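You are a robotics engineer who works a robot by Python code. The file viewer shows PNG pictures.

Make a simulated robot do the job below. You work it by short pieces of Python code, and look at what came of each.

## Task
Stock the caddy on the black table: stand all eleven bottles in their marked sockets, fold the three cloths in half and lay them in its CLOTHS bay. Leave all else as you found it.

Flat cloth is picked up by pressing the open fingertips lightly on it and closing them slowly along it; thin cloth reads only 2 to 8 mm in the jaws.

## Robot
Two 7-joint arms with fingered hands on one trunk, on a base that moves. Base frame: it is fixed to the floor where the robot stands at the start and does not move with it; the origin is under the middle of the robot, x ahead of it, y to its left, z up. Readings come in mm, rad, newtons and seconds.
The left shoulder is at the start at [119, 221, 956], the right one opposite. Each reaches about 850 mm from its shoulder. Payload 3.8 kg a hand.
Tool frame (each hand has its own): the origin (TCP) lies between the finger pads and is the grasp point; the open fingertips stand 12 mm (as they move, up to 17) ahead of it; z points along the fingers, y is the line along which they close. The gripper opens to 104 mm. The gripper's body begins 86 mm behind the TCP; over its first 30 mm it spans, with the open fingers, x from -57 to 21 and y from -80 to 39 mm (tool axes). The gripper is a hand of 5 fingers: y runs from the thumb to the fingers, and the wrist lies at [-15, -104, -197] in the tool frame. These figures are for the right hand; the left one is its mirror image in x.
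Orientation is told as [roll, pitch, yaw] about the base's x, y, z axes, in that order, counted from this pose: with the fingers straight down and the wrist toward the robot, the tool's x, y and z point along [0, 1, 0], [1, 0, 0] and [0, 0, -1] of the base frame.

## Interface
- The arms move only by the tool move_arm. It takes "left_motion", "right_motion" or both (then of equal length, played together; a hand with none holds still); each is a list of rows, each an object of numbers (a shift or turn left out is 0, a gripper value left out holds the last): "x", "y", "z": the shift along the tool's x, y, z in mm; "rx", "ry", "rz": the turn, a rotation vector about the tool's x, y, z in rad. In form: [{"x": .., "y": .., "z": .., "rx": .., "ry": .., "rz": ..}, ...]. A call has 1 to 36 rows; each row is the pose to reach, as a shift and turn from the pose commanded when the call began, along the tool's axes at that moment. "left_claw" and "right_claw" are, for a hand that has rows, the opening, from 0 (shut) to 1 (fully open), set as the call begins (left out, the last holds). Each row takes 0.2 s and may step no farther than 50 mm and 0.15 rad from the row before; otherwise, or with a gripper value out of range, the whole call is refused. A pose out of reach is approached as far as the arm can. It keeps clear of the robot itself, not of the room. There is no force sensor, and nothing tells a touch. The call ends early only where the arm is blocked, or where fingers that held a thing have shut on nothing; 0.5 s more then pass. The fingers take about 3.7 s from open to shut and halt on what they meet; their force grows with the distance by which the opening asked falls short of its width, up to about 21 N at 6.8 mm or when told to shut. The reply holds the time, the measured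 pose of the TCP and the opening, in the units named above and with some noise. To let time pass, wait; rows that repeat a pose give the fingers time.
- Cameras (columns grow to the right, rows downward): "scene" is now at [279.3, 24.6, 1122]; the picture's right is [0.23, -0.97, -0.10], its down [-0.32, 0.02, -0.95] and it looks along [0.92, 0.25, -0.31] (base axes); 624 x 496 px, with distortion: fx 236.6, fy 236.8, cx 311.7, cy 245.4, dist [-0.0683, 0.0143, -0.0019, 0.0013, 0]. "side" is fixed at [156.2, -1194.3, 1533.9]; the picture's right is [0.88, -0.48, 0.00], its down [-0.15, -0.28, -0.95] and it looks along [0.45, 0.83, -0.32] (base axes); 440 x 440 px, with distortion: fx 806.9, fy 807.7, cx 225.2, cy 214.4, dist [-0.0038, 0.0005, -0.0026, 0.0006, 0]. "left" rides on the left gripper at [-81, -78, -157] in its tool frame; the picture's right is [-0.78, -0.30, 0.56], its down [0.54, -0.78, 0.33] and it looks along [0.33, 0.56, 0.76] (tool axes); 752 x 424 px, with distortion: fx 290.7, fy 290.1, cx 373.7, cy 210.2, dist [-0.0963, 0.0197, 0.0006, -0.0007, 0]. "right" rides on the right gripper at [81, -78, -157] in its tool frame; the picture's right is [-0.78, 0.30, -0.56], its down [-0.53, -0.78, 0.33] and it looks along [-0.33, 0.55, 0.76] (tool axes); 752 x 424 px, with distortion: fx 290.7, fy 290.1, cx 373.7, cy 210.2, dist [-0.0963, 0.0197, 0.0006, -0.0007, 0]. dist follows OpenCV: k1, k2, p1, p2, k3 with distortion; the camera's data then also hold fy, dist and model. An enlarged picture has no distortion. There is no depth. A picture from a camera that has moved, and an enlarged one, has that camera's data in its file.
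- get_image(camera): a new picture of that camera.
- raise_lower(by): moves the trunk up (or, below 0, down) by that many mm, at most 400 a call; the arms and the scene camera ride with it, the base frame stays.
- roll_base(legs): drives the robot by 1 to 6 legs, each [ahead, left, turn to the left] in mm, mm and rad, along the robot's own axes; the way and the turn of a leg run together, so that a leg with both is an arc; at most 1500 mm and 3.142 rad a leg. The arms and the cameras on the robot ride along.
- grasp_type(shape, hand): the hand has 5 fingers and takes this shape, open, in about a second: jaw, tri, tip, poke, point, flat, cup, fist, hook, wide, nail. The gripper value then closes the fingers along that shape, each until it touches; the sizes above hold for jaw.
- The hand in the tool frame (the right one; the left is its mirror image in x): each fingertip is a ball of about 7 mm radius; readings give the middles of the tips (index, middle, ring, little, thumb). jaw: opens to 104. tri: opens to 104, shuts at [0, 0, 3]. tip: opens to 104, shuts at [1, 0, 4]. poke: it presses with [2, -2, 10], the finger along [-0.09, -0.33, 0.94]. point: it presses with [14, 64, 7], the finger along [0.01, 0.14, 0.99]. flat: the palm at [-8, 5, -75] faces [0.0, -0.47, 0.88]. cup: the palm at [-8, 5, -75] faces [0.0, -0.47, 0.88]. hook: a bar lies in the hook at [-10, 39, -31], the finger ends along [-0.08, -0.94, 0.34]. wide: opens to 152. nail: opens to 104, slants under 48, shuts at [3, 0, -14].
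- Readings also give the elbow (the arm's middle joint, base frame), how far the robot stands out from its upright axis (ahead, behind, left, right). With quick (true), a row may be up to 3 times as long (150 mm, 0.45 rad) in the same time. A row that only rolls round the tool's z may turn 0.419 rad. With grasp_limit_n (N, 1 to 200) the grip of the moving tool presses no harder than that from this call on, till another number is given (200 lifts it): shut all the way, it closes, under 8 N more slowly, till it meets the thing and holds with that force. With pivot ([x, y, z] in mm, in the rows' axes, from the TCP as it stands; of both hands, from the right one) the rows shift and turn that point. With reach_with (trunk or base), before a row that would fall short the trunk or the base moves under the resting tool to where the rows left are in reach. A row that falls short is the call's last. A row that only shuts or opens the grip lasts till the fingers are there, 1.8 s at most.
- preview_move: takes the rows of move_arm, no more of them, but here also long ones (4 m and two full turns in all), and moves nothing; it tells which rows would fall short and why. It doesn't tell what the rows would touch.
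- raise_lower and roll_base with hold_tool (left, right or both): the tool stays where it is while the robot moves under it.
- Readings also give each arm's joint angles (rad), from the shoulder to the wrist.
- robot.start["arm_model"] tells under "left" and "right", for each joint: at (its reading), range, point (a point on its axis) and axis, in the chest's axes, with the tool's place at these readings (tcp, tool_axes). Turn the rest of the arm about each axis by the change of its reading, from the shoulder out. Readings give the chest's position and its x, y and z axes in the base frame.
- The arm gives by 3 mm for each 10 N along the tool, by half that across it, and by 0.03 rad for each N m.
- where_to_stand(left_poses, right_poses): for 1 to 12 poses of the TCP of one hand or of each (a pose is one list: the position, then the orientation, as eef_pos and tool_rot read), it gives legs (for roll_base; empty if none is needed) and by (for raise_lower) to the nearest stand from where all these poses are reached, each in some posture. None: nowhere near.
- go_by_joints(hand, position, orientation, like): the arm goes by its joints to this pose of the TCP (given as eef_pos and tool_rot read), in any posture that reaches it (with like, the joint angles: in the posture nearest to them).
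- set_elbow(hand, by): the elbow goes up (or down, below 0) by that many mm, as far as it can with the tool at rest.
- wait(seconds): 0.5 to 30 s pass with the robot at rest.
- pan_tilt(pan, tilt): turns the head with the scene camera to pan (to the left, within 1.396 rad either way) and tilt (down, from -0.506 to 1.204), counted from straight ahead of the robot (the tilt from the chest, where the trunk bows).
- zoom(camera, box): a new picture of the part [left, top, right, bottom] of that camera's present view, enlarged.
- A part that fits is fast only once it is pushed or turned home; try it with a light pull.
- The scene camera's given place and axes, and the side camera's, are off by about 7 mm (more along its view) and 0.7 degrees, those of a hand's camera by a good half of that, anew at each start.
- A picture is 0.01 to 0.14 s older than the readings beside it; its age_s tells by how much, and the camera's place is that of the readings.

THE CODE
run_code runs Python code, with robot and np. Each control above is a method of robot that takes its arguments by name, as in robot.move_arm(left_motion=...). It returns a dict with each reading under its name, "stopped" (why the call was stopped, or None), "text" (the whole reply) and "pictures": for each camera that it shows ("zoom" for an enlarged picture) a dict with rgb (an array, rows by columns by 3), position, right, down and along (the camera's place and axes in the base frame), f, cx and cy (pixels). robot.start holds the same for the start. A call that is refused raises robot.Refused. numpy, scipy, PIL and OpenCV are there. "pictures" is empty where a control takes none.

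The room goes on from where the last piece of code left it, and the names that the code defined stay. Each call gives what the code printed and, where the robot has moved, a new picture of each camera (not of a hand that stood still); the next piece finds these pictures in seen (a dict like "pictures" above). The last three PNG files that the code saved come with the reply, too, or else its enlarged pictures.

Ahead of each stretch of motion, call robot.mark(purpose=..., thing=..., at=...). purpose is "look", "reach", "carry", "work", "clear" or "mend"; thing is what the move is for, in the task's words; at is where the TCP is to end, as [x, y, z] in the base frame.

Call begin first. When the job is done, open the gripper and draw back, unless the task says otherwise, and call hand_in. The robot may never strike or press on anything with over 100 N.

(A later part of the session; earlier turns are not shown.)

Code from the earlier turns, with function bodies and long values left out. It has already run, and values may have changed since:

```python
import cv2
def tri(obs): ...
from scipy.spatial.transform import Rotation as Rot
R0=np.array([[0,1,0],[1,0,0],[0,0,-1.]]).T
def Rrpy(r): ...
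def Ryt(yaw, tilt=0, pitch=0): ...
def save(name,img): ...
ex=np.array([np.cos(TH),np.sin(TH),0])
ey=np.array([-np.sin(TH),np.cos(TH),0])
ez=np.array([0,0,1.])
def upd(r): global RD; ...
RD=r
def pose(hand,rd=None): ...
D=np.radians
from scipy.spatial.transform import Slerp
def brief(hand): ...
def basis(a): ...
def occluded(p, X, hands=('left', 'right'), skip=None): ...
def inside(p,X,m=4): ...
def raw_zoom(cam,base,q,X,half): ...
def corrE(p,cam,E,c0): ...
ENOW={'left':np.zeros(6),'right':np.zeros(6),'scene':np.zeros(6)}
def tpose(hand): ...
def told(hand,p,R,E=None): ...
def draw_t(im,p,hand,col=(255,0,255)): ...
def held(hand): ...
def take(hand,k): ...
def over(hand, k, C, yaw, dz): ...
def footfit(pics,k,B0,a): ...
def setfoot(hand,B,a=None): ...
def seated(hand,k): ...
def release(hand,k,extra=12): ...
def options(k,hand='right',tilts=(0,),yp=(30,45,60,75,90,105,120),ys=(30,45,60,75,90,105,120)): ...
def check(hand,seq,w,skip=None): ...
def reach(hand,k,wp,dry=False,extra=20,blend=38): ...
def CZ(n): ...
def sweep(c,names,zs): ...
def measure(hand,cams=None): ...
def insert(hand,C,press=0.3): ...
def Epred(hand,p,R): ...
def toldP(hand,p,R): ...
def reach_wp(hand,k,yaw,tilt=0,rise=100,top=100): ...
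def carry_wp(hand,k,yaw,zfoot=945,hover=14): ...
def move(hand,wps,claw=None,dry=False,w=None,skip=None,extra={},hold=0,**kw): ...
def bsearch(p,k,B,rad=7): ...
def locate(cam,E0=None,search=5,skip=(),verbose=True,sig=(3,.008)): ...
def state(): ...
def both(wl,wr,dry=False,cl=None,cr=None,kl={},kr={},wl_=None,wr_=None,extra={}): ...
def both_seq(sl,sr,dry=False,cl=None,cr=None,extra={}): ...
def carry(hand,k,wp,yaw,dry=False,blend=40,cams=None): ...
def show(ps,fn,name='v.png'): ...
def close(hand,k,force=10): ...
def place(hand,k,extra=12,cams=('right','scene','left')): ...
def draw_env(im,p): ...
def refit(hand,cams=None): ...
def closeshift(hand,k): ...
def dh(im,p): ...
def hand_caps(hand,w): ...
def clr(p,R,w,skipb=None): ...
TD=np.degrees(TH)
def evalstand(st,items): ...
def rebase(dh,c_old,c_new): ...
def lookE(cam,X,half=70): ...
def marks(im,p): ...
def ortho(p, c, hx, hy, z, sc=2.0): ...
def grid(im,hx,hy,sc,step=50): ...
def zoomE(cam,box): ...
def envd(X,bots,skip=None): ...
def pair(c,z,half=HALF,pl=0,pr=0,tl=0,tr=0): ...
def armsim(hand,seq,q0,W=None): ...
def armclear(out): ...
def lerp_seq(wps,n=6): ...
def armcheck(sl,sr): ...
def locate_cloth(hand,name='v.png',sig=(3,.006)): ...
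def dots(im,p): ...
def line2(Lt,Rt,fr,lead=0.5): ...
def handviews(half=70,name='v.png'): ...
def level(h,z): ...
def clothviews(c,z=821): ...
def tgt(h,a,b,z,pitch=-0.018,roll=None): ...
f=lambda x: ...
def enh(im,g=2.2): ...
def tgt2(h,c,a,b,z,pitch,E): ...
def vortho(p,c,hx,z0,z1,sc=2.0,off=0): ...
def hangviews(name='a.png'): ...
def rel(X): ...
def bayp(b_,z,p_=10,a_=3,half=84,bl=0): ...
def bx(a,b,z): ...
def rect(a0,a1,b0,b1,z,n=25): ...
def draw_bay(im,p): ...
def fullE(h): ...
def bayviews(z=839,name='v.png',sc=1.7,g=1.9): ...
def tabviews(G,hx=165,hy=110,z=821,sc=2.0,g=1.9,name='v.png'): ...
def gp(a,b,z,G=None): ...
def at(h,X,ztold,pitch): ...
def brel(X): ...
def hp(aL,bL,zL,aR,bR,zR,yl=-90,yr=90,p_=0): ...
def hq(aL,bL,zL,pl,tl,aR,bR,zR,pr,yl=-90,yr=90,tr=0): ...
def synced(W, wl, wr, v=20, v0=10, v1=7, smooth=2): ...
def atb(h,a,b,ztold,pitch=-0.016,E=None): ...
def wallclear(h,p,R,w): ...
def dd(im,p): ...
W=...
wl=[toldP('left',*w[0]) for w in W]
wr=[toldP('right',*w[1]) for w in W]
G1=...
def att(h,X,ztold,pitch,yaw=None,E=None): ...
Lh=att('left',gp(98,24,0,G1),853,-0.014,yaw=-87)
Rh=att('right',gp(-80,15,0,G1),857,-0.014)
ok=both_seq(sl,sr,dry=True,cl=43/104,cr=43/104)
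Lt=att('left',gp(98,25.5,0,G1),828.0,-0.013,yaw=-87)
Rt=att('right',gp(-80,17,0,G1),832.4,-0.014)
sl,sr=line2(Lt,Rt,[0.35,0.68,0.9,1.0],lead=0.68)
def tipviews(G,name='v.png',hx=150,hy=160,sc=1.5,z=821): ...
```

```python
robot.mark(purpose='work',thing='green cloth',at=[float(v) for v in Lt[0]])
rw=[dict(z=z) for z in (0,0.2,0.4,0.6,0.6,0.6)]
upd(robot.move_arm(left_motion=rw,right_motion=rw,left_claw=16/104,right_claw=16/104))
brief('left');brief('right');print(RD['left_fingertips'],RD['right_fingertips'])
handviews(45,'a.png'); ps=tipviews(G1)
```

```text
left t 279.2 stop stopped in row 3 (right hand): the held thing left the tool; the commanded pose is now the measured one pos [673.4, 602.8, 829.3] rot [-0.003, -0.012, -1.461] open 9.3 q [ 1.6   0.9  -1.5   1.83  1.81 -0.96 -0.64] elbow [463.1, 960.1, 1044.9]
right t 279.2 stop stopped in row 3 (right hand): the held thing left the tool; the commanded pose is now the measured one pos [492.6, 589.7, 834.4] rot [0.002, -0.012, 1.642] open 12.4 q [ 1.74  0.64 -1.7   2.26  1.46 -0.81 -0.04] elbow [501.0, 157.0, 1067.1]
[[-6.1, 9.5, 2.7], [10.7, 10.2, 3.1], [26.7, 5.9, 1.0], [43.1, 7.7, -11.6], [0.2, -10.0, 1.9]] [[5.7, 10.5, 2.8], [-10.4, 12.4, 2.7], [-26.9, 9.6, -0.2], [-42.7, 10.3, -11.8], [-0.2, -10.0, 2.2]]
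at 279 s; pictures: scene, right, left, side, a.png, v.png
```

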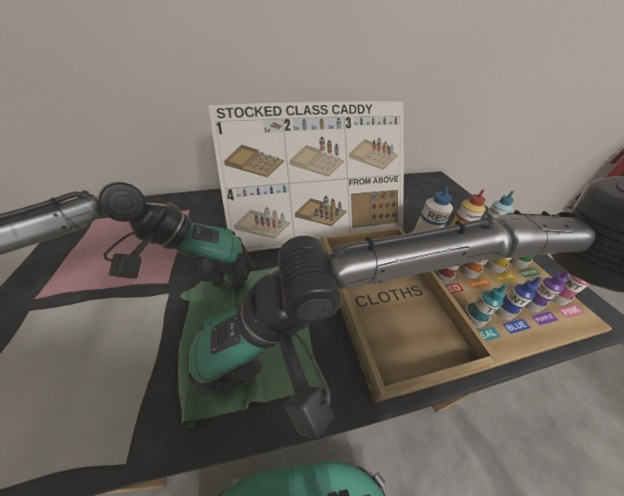

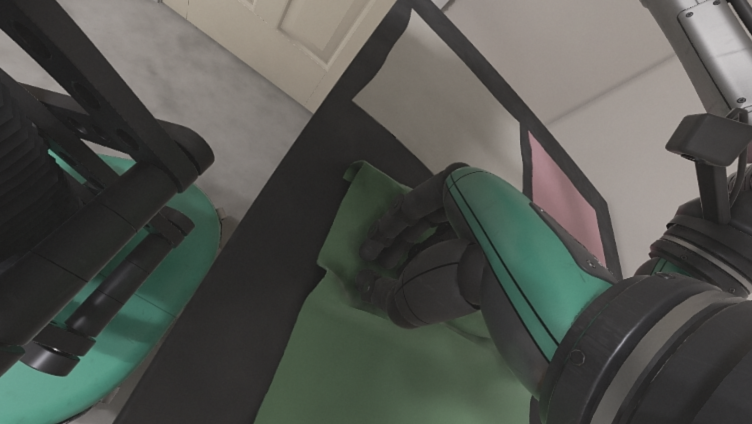

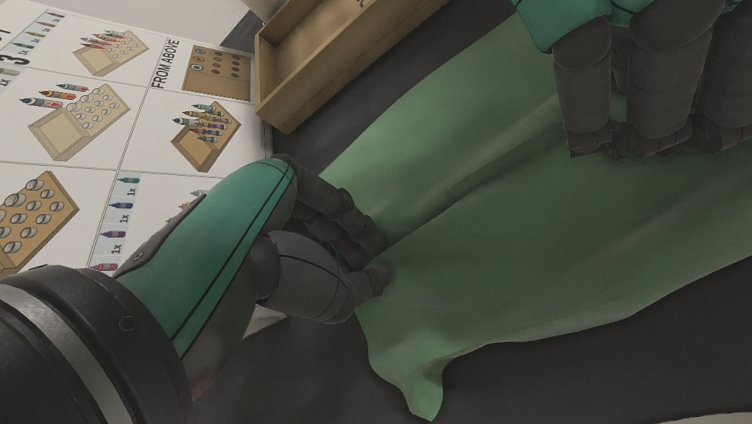

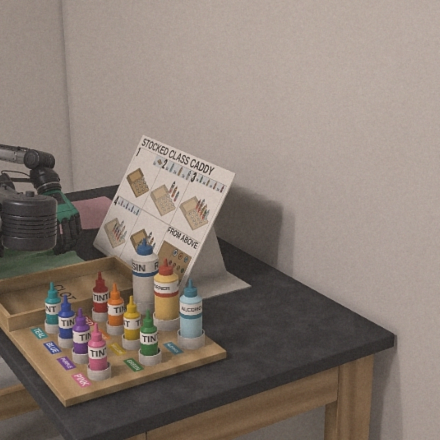

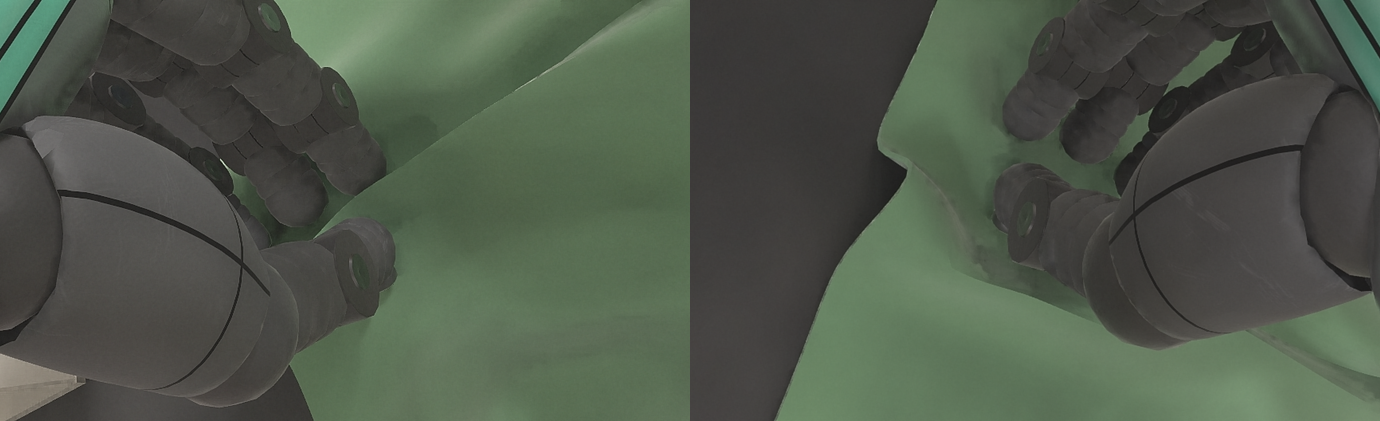

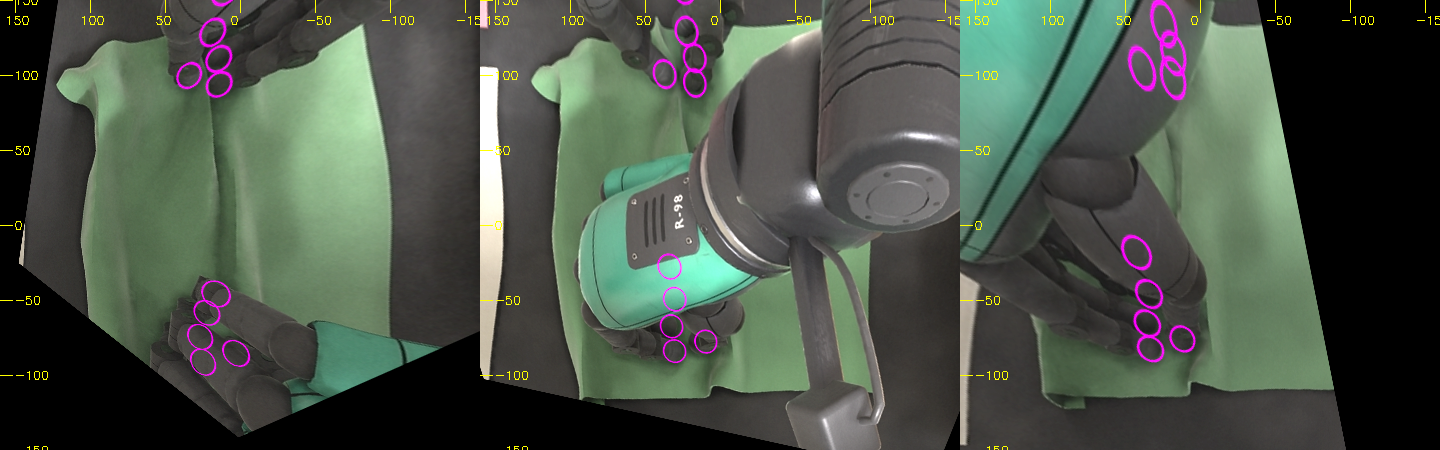

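```python
Lh=att('left',gp(98,28,0,G1),843,-0.013,yaw=-87); Rh=att('right',gp(-80,18,0,G1),848,-0.014)
sl,sr=line2(Lh,Rh,[0.6,0.95,1,1,1],lead=1.0)
robot.mark(purpose='mend',thing='green cloth',at=[float(v) for v in Lh[0]])
both_seq(sl,sr,cl=43/104,cr=43/104); ps=tipviews(G1); handviews(55,'a.png')
```

```text
left t 280.5 stop None pos [674.1, 604.7, 842.7] rot [-0.005, -0.013, -1.452] open 41.9 q [ 1.61  0.91 -1.48  1.84  1.82 -0.99 -0.62] elbow [461.9, 962.1, 1049.0]
miss [ 0.5  0.1 -0.3]
right t 280.5 stop None pos [493.3, 589.4, 847.2] rot [0.01, -0.014, 1.642] open 42.2 q [ 1.76  0.64 -1.67  2.26  1.51 -0.83 -0.04] elbow [501.1, 156.1, 1072.0]
miss [ 0.2  0.1 -0.8]
at 280 s; pictures: scene, right, left, side, v.png, a.png
```

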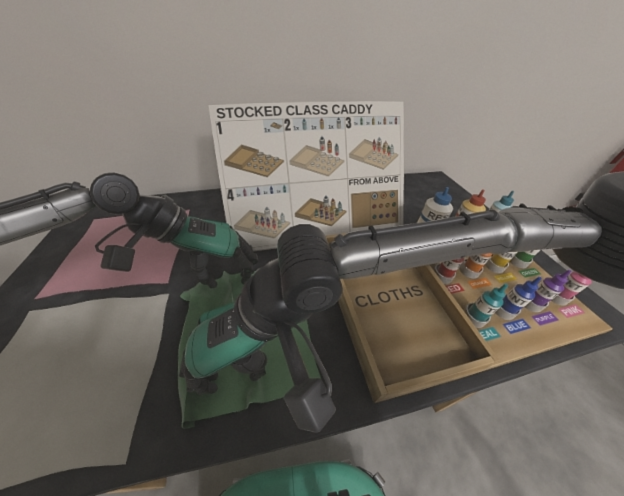

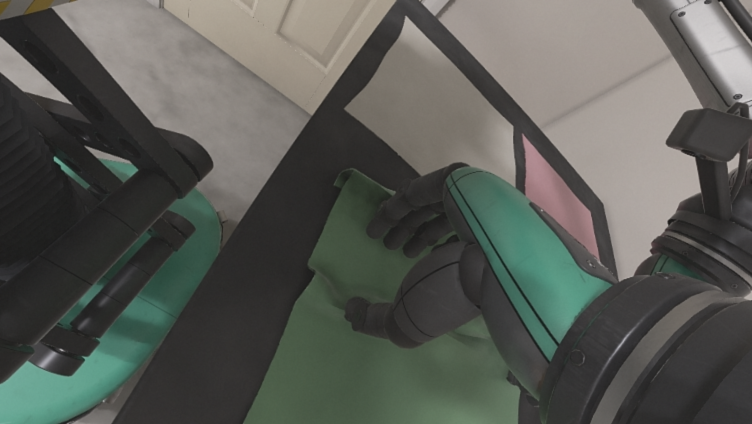

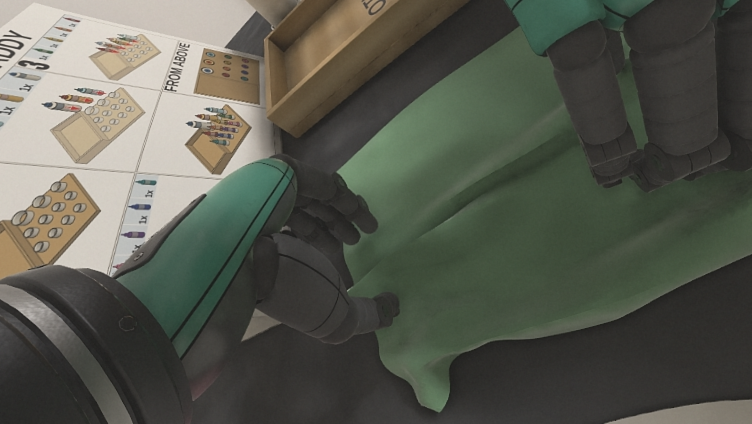

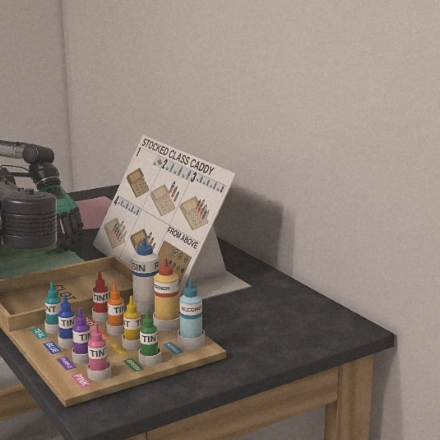

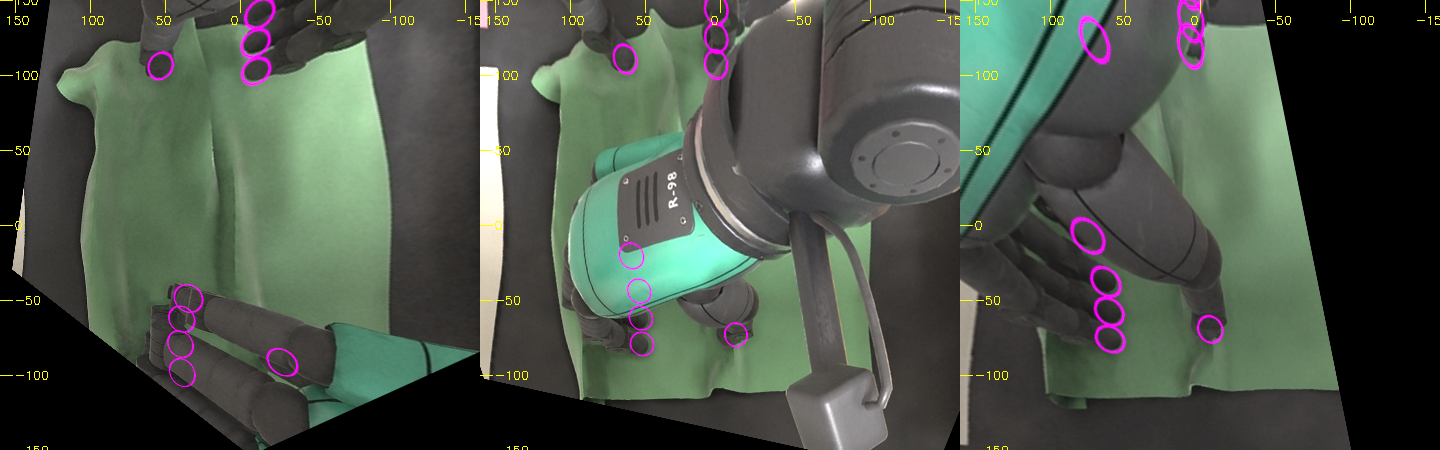

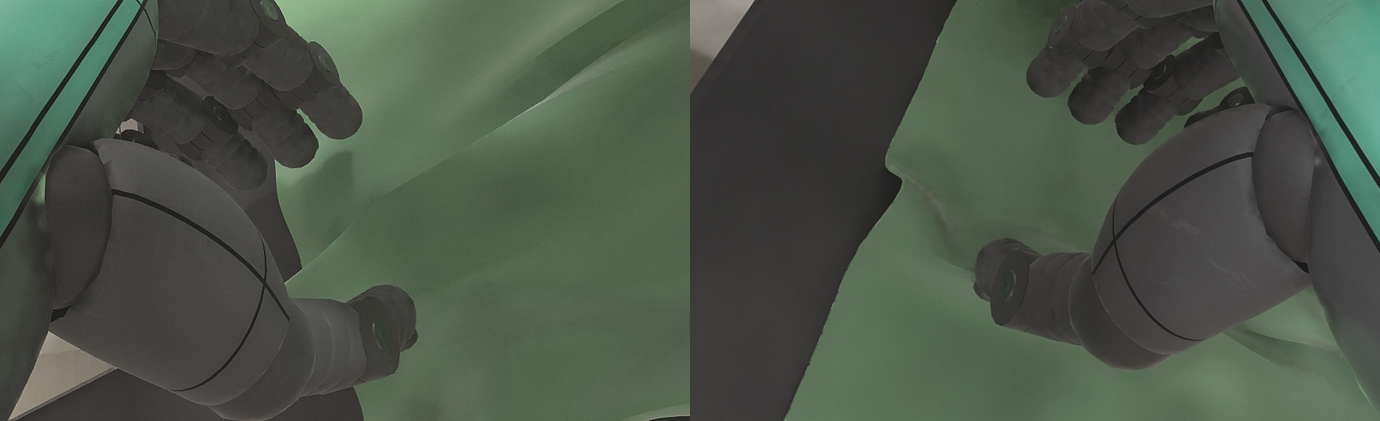

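```python
def gather(steps,press=2.2,extra=0.2):
    need=False
    for w in steps:
        z=(press if need else 0)+extra
        if need:
            upd(robot.move_arm(left_motion=[dict(z=z)],right_motion=[dict(z=z)])); z=0
        rw=[dict(z=z)]*2
        upd(robot.move_arm(left_motion=rw,right_motion=rw,left_claw=w/104,right_claw=w/104)); need=bool(RD['stopped'])
        print(w,RD['time_s'],RD['stopped'],RD['left_opening'],RD['right_opening'],RD['left_eef_pos'][2],RD['right_eef_pos'][2])
    print(RD['left_fingertips'],RD['right_fingertips']); return need
Lt=att('left',gp(98,29.5,0,G1),828.0,-0.013,yaw=-87); Rt=att('right',gp(-80,16.5,0,G1),832.6,-0.014)
sl,sr=line2(Lt,Rt,[0.5,0.87,1.0],lead=0.6)
robot.mark(purpose='work',thing='green cloth',at=[float(v) for v in Lt[0]])
both_seq(sl,sr)
need=gather([32,23,15]); handviews(45,'a.png'); ps=tipviews(G1)
```

```text
left t 281.3 stop None pos [673.6, 606.4, 829.9] rot [-0.002, -0.012, -1.459] open 42.2 q [ 1.58  0.91 -1.49  1.83  1.81 -0.97 -0.64] elbow [461.1, 961.0, 1044.0]
miss [0.1 0.3 1.9]
right t 281.3 stop None pos [493.2, 587.5, 835.2] rot [0.009, -0.016, 1.634] open 42.5 q [ 1.73  0.65 -1.7   2.26  1.47 -0.82 -0.04] elbow [499.1, 153.9, 1064.8]
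miss [ 0.  -0.3  2.6]
32 283.2 stopped in row 2 (left hand): the held thing left the tool; the commanded pose is now the measured one 34.7 20.5 830.0 835.2
23 285.0 None 19.8 20.8 828.4 835.2
15 286.4 None 13.3 16.1 828.7 833.5
[[-5.8, 10.4, 2.9], [10.6, 13.4, 3.3], [27.2, 9.8, 1.0], [42.8, 11.7, -11.9], [-1.1, -6.0, 0.4]] [[5.7, 11.6, 2.2], [-10.6, 11.4, 1.8], [-27.2, 10.4, 1.8], [-43.2, 12.0, -12.4], [0.9, -3.8, -1.5]]
at 287 s; pictures: scene, right, left, side, a.png, v.png
```

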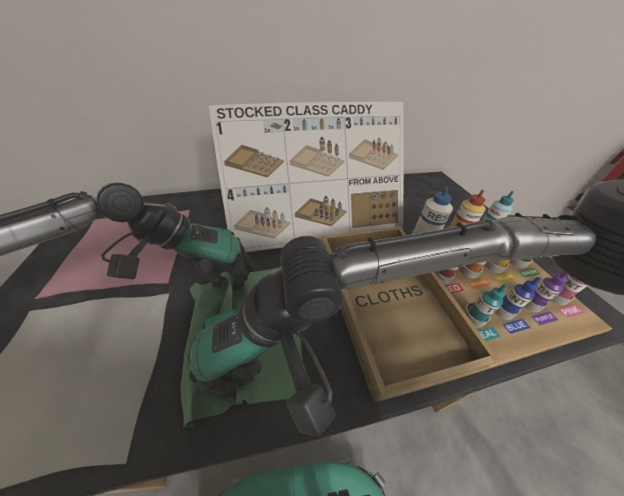

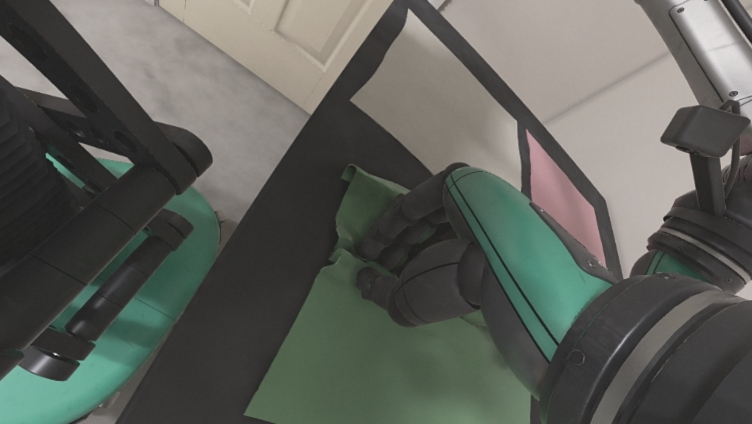

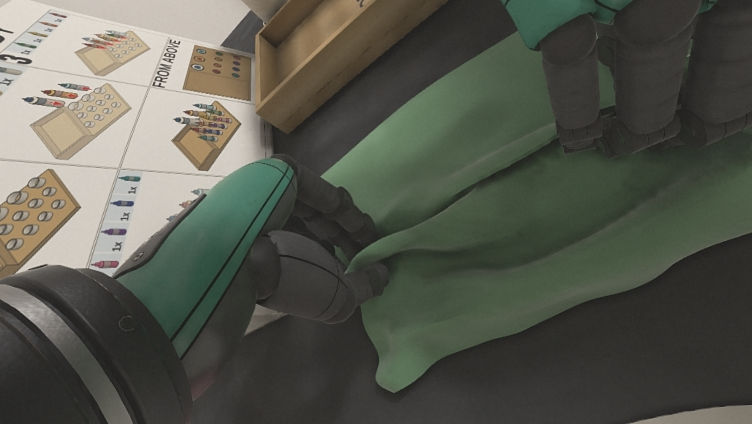

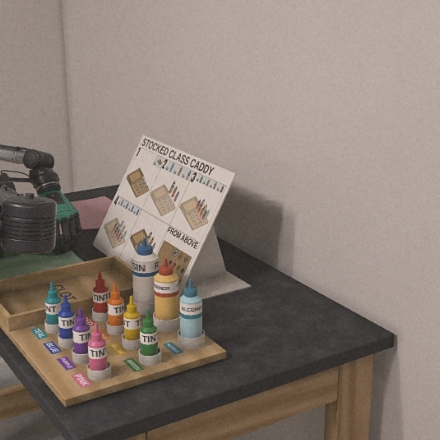

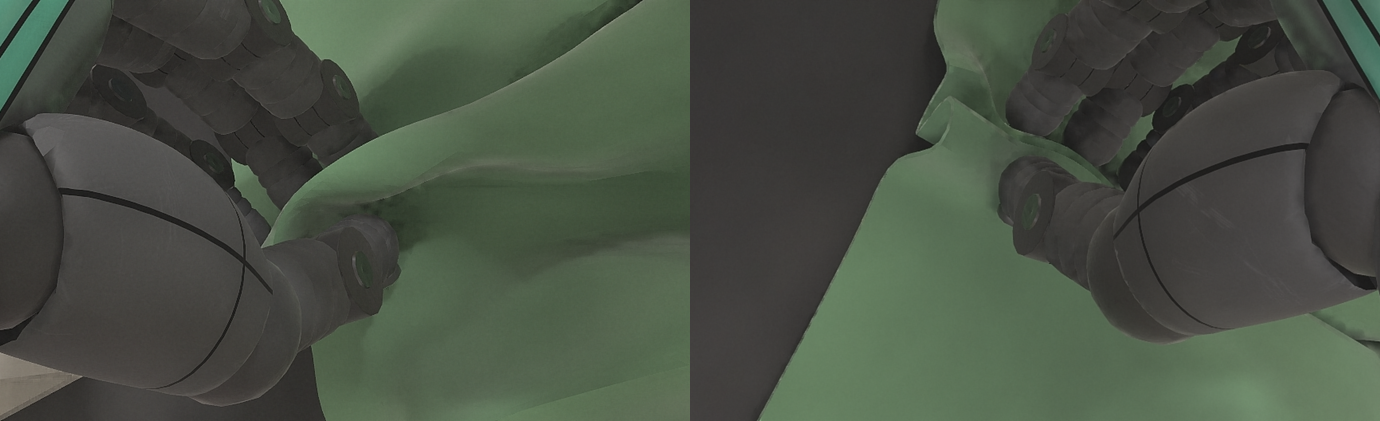

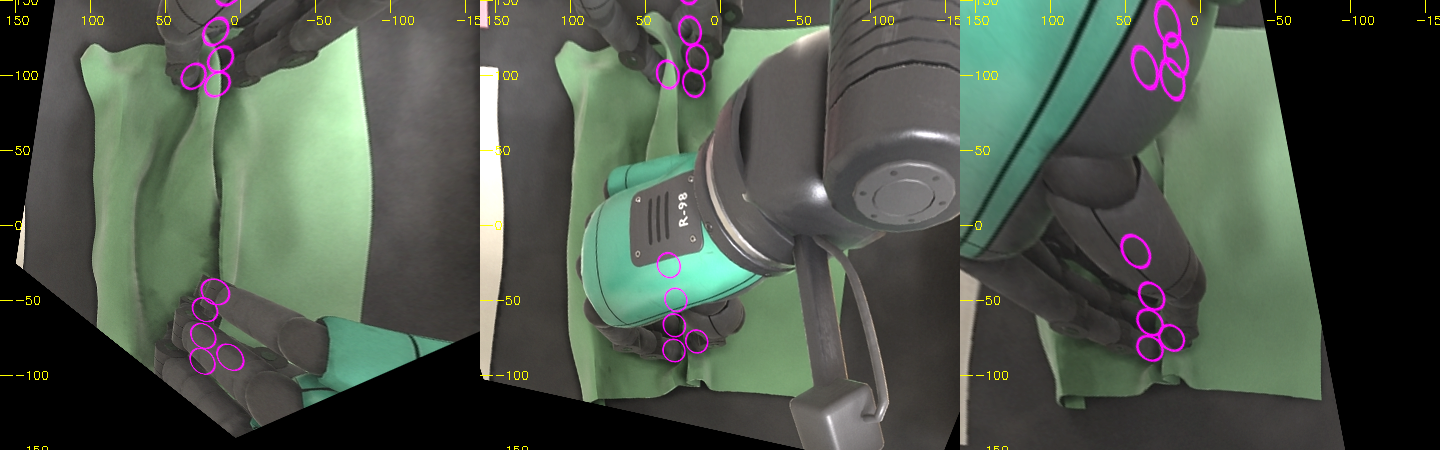

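```python
X=tpose('right')[0]; X[2]=825
a=lookE('scene',X-ex*20,40); b=lookE('right',X-ex*10,32)
save('a.png',np.hstack([cv2.resize(enh(a['rgb'],2.6),(624,496)),cv2.resize(enh(b['rgb'],2.6),(880,496))]))
d=lookE('left',X+ex*70,80); save('b.png',enh(d['rgb'],2.4))
```

```text
at 287 s; pictures: a.png, b.png
```

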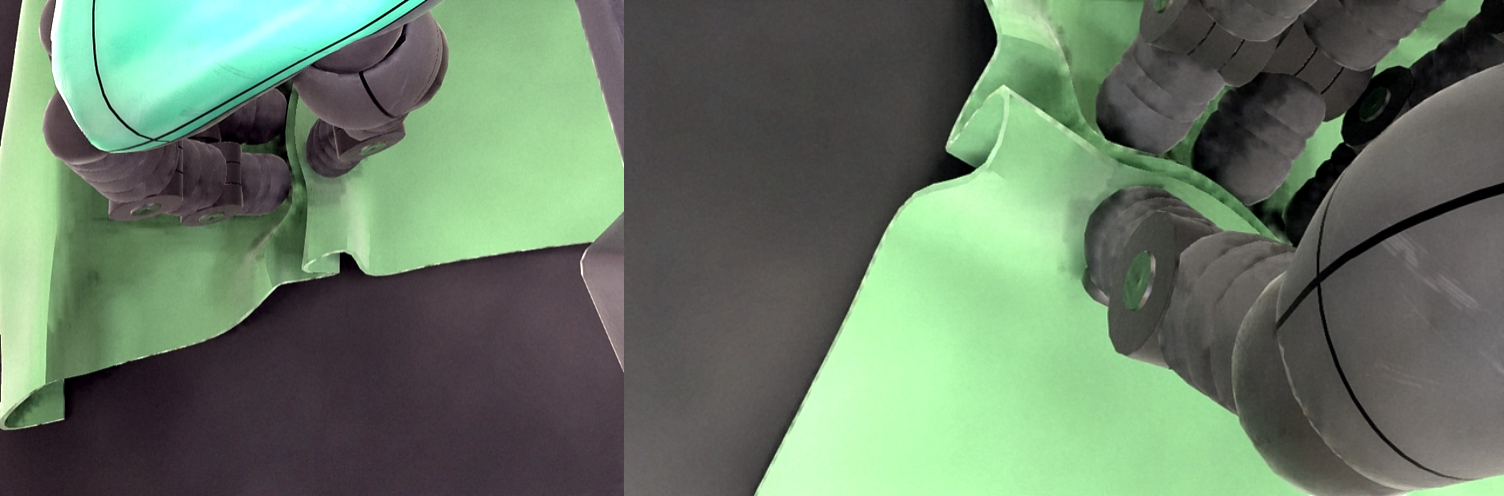

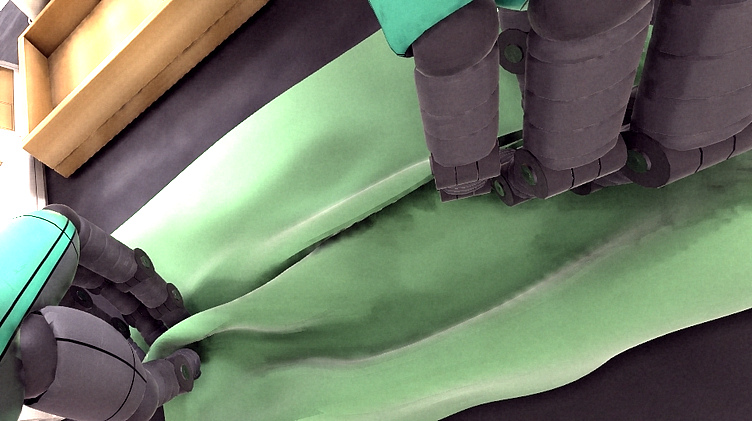

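```python
upd(robot.move_arm(left_motion=[dict(z=-1.0)]*2,right_motion=[dict(z=-0.8)]*2,left_claw=0.,right_claw=0.))
print(RD['stopped'],RD['left_opening'],RD['right_opening'],RD['left_eef_pos'],RD['right_eef_pos'],RD['left_fingertips'],RD['right_fingertips'])
rw=[dict(z=-z) for z in (3.,8.,16.,25.,30.)]
upd(robot.move_arm(left_motion=rw,right_motion=rw))
brief('left');brief('right');print(RD['left_fingertips'],RD['right_fingertips'])
X=tpose('right')[0].copy(); X[2]-=15
a=lookE('scene',X-ex*20,70); b=lookE('right',X-ex*10,55)
save('a.png',np.hstack([cv2.resize(enh(a['rgb'],2.2),(624,496)),cv2.resize(enh(b['rgb'],2.2),(880,496))])); ps=tipviews(G1)
```

```text
None 9.0 6.8 [673.3, 605.0, 828.9] [493.4, 589.1, 834.6] [[-5.8, 10.7, 2.8], [11.4, 11.2, 2.8], [26.4, 7.1, 1.3], [43.6, 9.2, -12.9], [-0.8, -3.2, 1.1]] [[5.9, 9.6, 2.7], [-10.7, 8.8, 3.3], [-27.3, 6.2, 0.1], [-43.3, 7.5, -12.1], [0.7, -4.0, 0.5]]
left t 289.6 stop None pos [673.5, 606.1, 857.4] rot [-0.003, -0.012, -1.461] open 3.7 q [ 1.62  0.91 -1.45  1.85  1.83 -1.02 -0.61] elbow [460.9, 963.0, 1052.0]
right t 289.6 stop None pos [494.4, 587.4, 862.8] rot [0.009, -0.018, 1.634] open 5.9 q [ 1.77  0.65 -1.63  2.27  1.54 -0.86 -0.04] elbow [499.1, 151.9, 1076.0]
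[[-5.8, 8.6, 4.7], [11.5, 9.2, 2.6], [27.1, 5.2, 0.8], [41.9, 7.2, -11.6], [-0.8, -3.2, 1.1]] [[6.8, 8.7, 3.2], [-11.4, 6.6, 3.1], [-27.8, 5.2, 0.4], [-43.3, 7.0, -11.4], [0.7, -4.0, 0.5]]
at 290 s; pictures: scene, right, left, side, a.png, v.png
```

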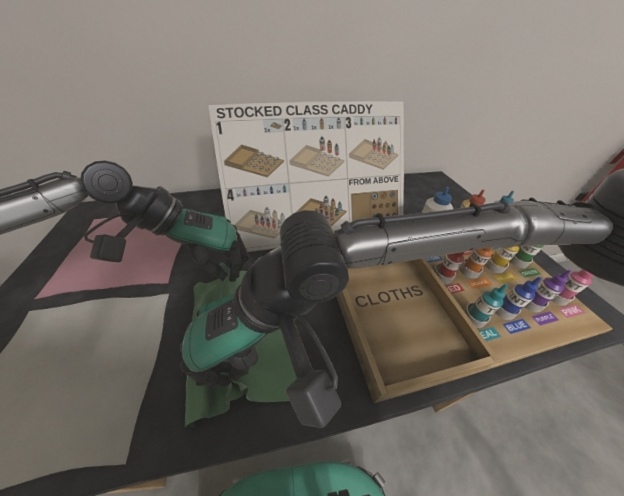

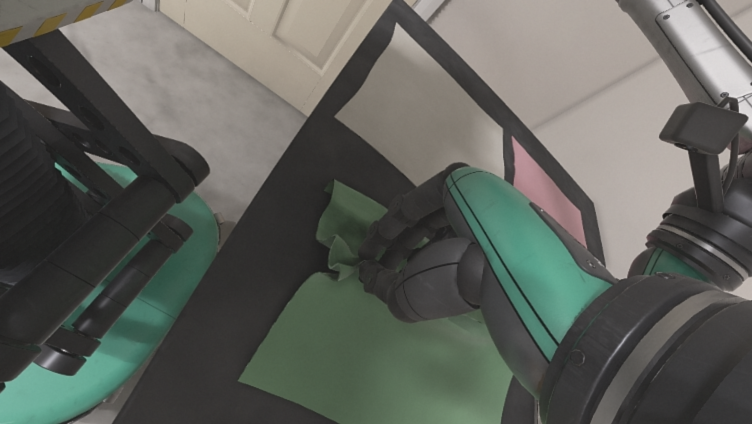

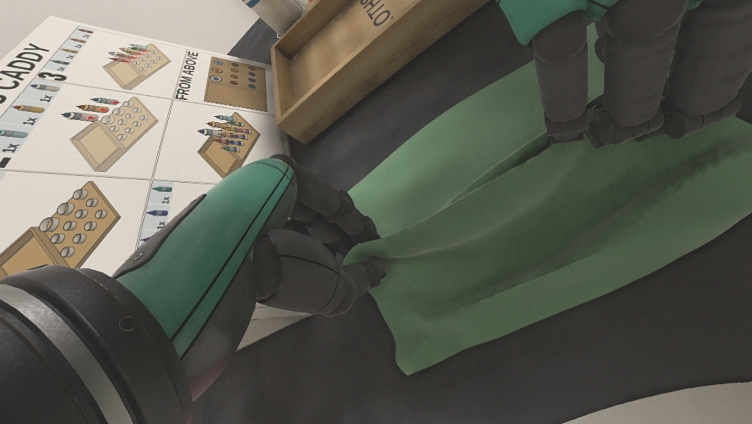

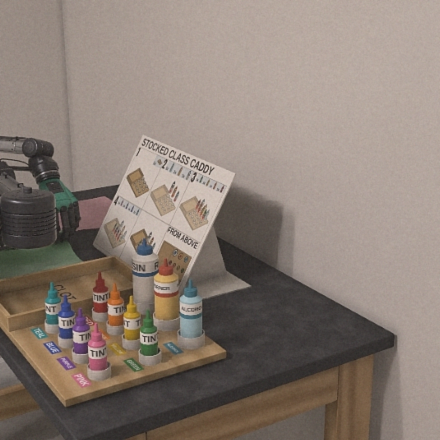

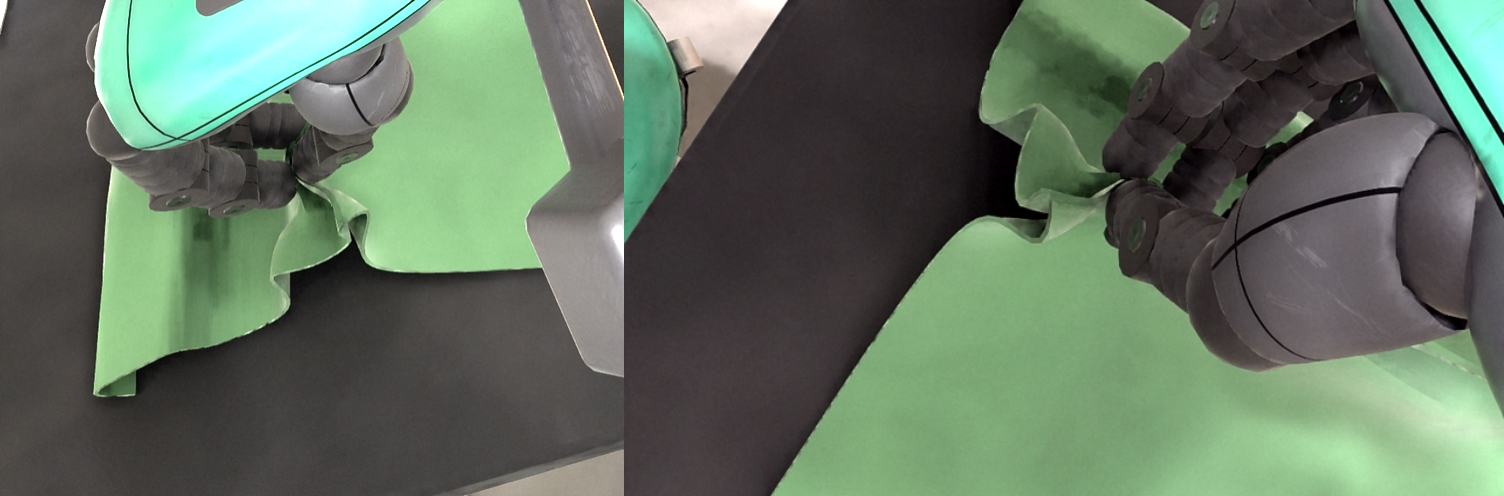

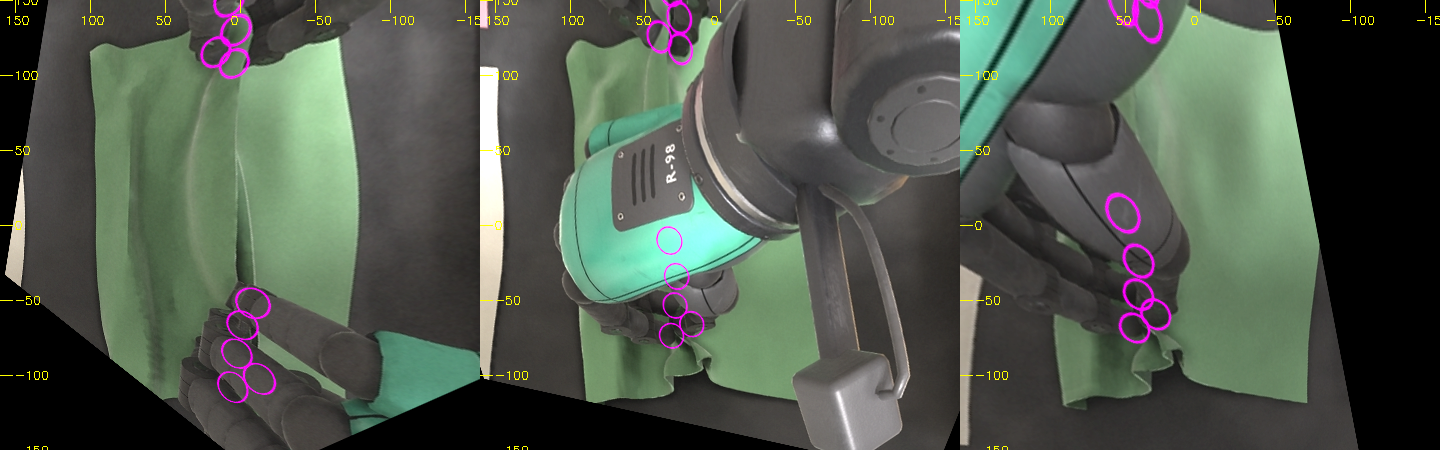

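```python
pL,RL=tpose('left'); pR,RR=tpose('right'); print(brel(pL),brel(pR),np.linalg.norm(pL-pR))
W=[hq(89,275,915,0,0,-88,270,915,0,yl=-88),hq(89,235,975,0,0,-88,235,975,0)]
wl=[toldP('left',*w[0]) for w in W]; wr=[toldP('right',*w[1]) for w in W]
sl,sr=synced(W,wl,wr,v=24,v0=10,v1=8)
ok=both_seq(sl,sr,dry=True); armcheck(sl,sr); print(np.linalg.norm(pose('left')[0]-pose('right')[0]),[round(float(np.linalg.norm(a[0]-b[0])),1) for a,b in zip(sl,sr)])
def hangpics():
    M=(tpose('left')[0]+tpose('right')[0])/2; X=M-ez*70
    e=lookE('side',X,150); sc_=lookE('scene',X-ex*80,110); d=lookE('left',X,130); b=lookE('right',X,130)
    save('a.png',np.hstack([enh(d['rgb'],1.7),enh(b['rgb'],1.7)])); save('b.png',np.hstack([enh(sc_['rgb'],1.7)[:440],enh(e['rgb'],1.7)])); return d,b,sc_,e
if ok:
    robot.mark(purpose='work',thing='green cloth',at=[float(v) for v in sl[-1][0]])
    both_seq(sl,sr); d,b,sc_,e=hangpics()
```

```text
[ 90.  289.5 855.4] [-86.8 276.  860. ] 177.34219923583473
L hand 29tab 46tab 68tab 89tab 102car 111car 117car
R hand 33tab 48tab 69tab 89tab 109tab 128tab 140tab
between [66, 66, 66, 66, 66, 65, 65]
every row is in reach
left arm 153tab end elbow [ 499.6  918.7 1097.9] [ 1.83  0.72 -1.36  1.74  1.93 -1.21 -0.48]
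right arm 68tea end elbow [ 471.8  119.9 1117.3] [ 1.92  0.79 -1.38  2.29  1.92 -1.07 -0.15]
180.15454476643106 [180.3, 180.3, 180.0, 179.8, 179.5, 179.0, 178.9]
left t 291.5 stop None pos [676.7, 551.3, 976.5] rot [-0.003, -0.005, -1.504] open 3.7 q [ 1.83  0.72 -1.37  1.74  1.94 -1.21 -0.48] elbow [500.1, 919.0, 1099.1]
miss [0.6 0.2 0. ]
right t 291.5 stop None pos [496.5, 546.3, 978.0] rot [0.005, -0.014, 1.634] open 5.9 q [ 1.92  0.79 -1.38  2.29  1.92 -1.07 -0.14] elbow [471.0, 119.0, 1118.0]
miss [-0.8  0.1  0.1]
at 293 s; pictures: scene, right, left, side, a.png, b.png
```

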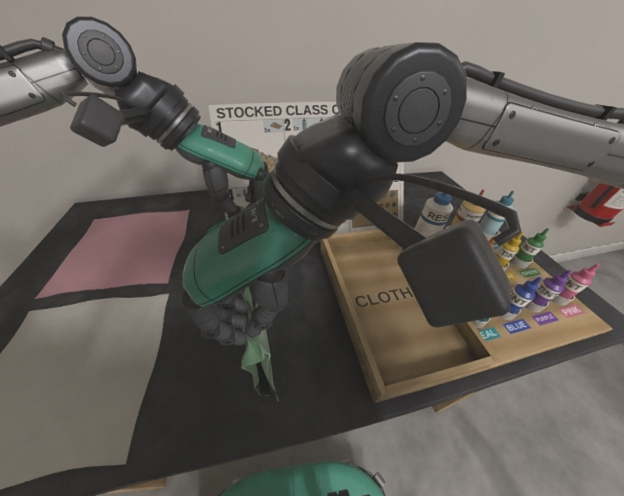

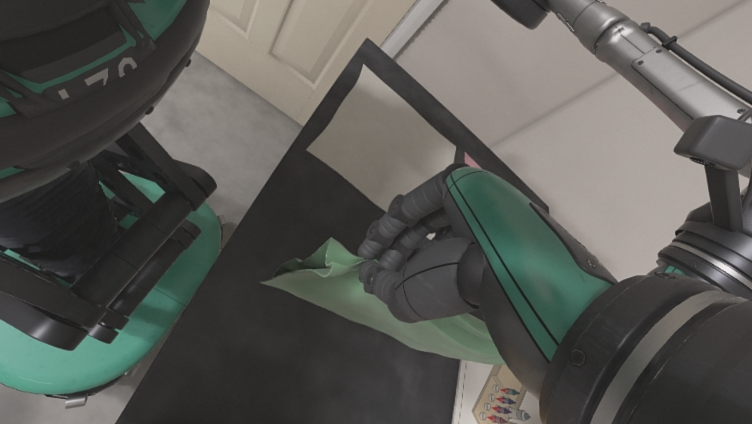

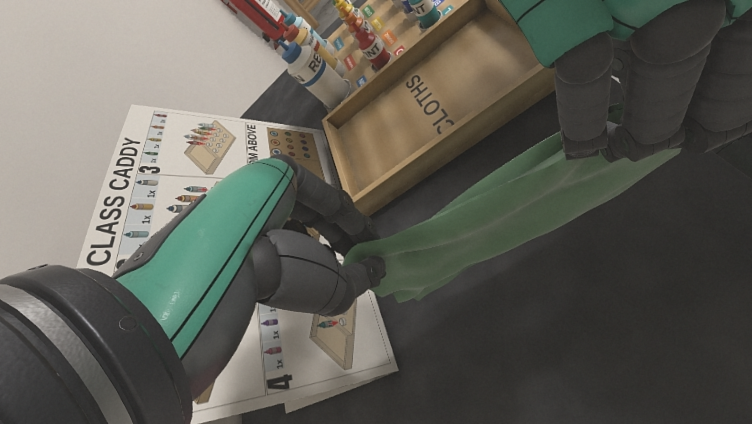

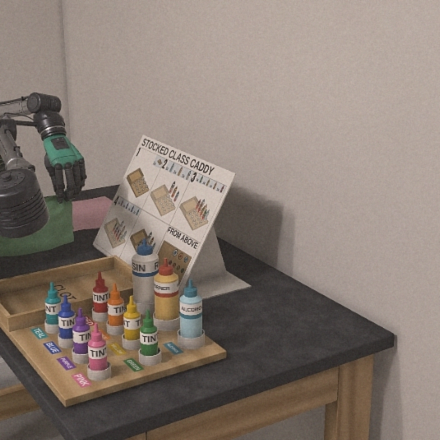

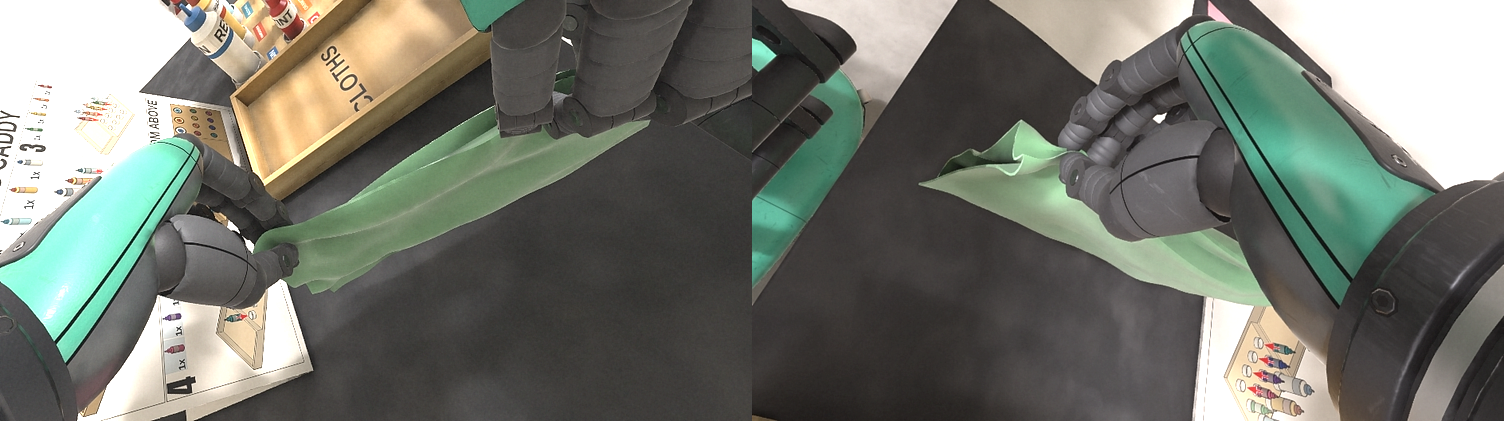

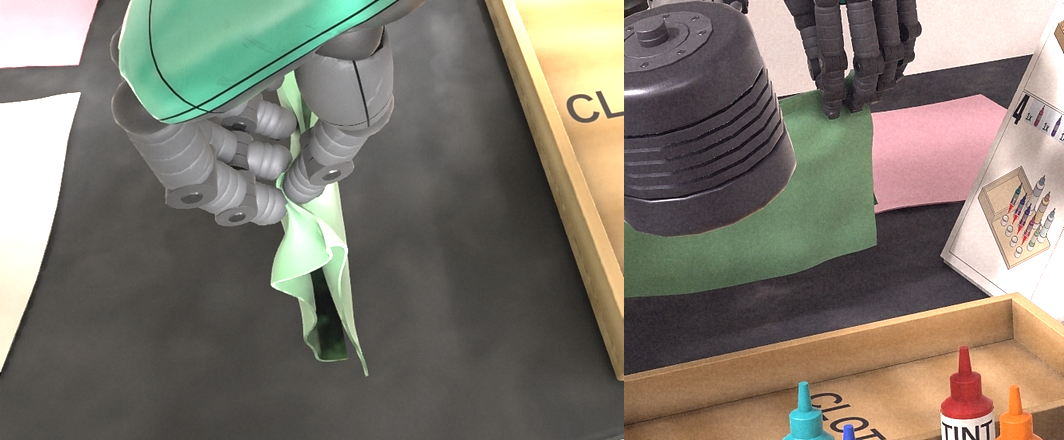

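```python
M=(tpose('left')[0]+tpose('right')[0])/2
X1,r=tri([(b,919-752,185),(sc_,367,376)]); print('nearR',rel(X1),r)
X2,r=tri([(d,333,291),(e,877-624,245)]); print('farR',rel(X2),r)
a1=lookE('scene',X1+ez*20+ey*10,45); a2=lookE('right',X1+ez*20+ey*10,45); a3=lookE('left',X2+ez*15,45); a4=lookE('side',X2+ez*25,60)
save('a.png',np.hstack([enh(a1['rgb'],2.2)[38:459],enh(a2['rgb'],2.2)])); save('b.png',np.hstack([enh(a3['rgb'],2.4),enh(a4['rgb'],2.4)[:421]]))
print([q_['rgb'].shape for q_ in (a1,a2,a3,a4)])
```

```text
nearR [-131.  -12.  857.] [0.3, 0.3]
farR [116.   6. 862.] [0.4, 0.4]
[(497, 624, 3), (421, 752, 3), (421, 752, 3), (440, 440, 3)]
at 293 s; pictures: a.png, b.png
```

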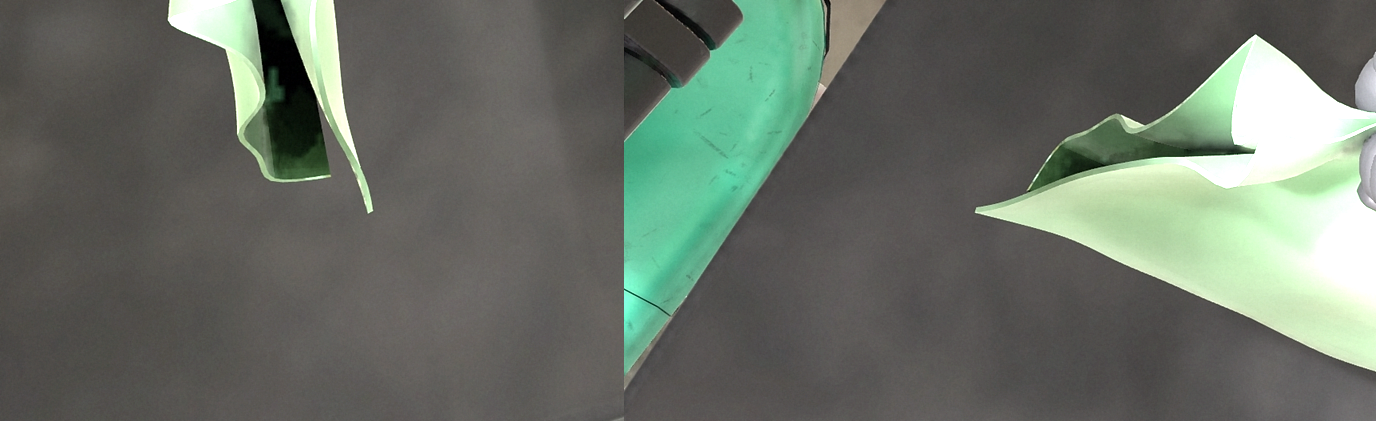

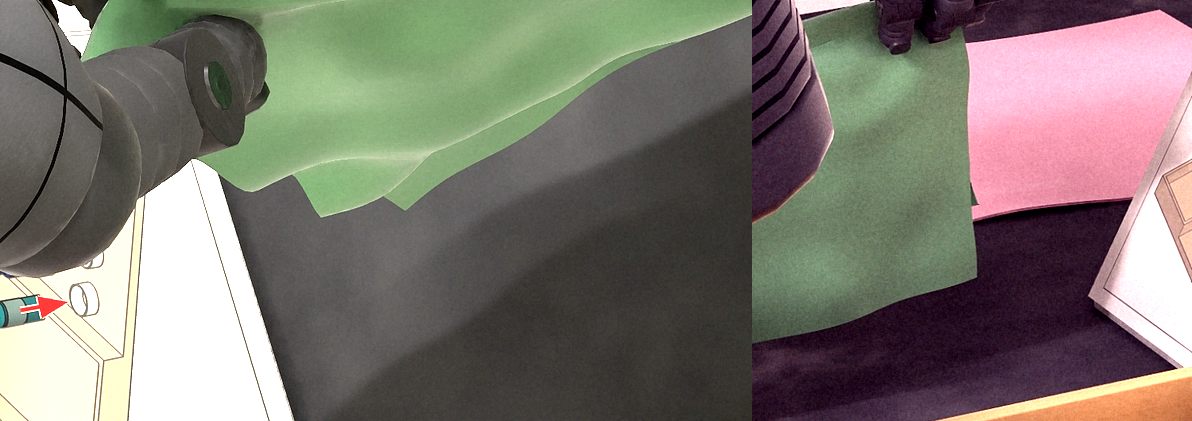

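```python
def laypath(zf=860,bf=-42,m=3,half=88.5,first=True):
    W=[hq(m+half-1,165,966,3,0,m-half-1,165,966,-3)] if first else []
    W+=[hq(m+half,85,938,7,2,m-half,85,938,-7),hq(m+half,15,zf+39,10,5,m-half,15,zf+39,-10),hq(m+half,-20,zf+16,10,6,m-half,-20,zf+16,-10),hq(m+half,bf,zf,10,6,m-half,bf,zf,-10)]
    wl=[toldP('left',*w[0]) for w in W]; wr=[toldP('right',*w[1]) for w in W]
    return synced(W,wl,wr,v=28,v0=10,v1=6)
sl,sr=laypath()
ok=both_seq(sl,sr,dry=True); armcheck(sl,sr); print([round(float(np.linalg.norm(a[0]-b[0])),1) for a,b in zip(sl,sr)])
if ok:
    robot.mark(purpose='carry',thing='green cloth',at=[float(v) for v in sl[-1][0]])
    both_seq(sl,sr); ps=bayviews()
```

```text
L hand 118car 117car 113cad 94cad 77cad 64cad 52cad 46cad 41cad 30cad 22cad 13cad 10cad
R hand 143tab 132cad 112cad 94cad 77cad 64cad 52cad 47cad 49cad 40cad 24cad 14cad 10cad
between [65, 65, 65, 63, 62, 60, 58, 55, 53, 51, 50, 50, 50]
every row is in reach
left arm 128cad end elbow [ 546.5  712.  1046.8] [ 1.66 -0.02 -1.54  1.19  1.64 -0.74 -0.41]
right arm 99tea end elbow [ 267.    17.4 1082.8] [ 1.69  1.6  -1.5   2.29  1.96 -1.28 -1.03]
[179.9, 178.9, 178.0, 177.3, 176.7, 176.2, 175.7, 175.3, 174.8, 174.4, 174.0, 173.7, 173.6]
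left t 296.4 stop None pos [695.2, 275.1, 861.8] rot [0.098, -0.178, -1.524] open 3.7 q [ 1.66 -0.02 -1.54  1.19  1.64 -0.75 -0.41] elbow [547.0, 712.0, 1047.1]
miss [-1.2 -0.7  0.3]
right t 296.4 stop None pos [524.2, 270.1, 864.3] rot [-0.006, 0.16, 1.641] open 5.9 q [ 1.62  1.6  -1.43  2.29  1.97 -1.28 -1.03] elbow [268.9, 18.1, 1082.9]
miss [1.2 0.9 0.7]
at 296 s; pictures: scene, right, left, side, v.png
```

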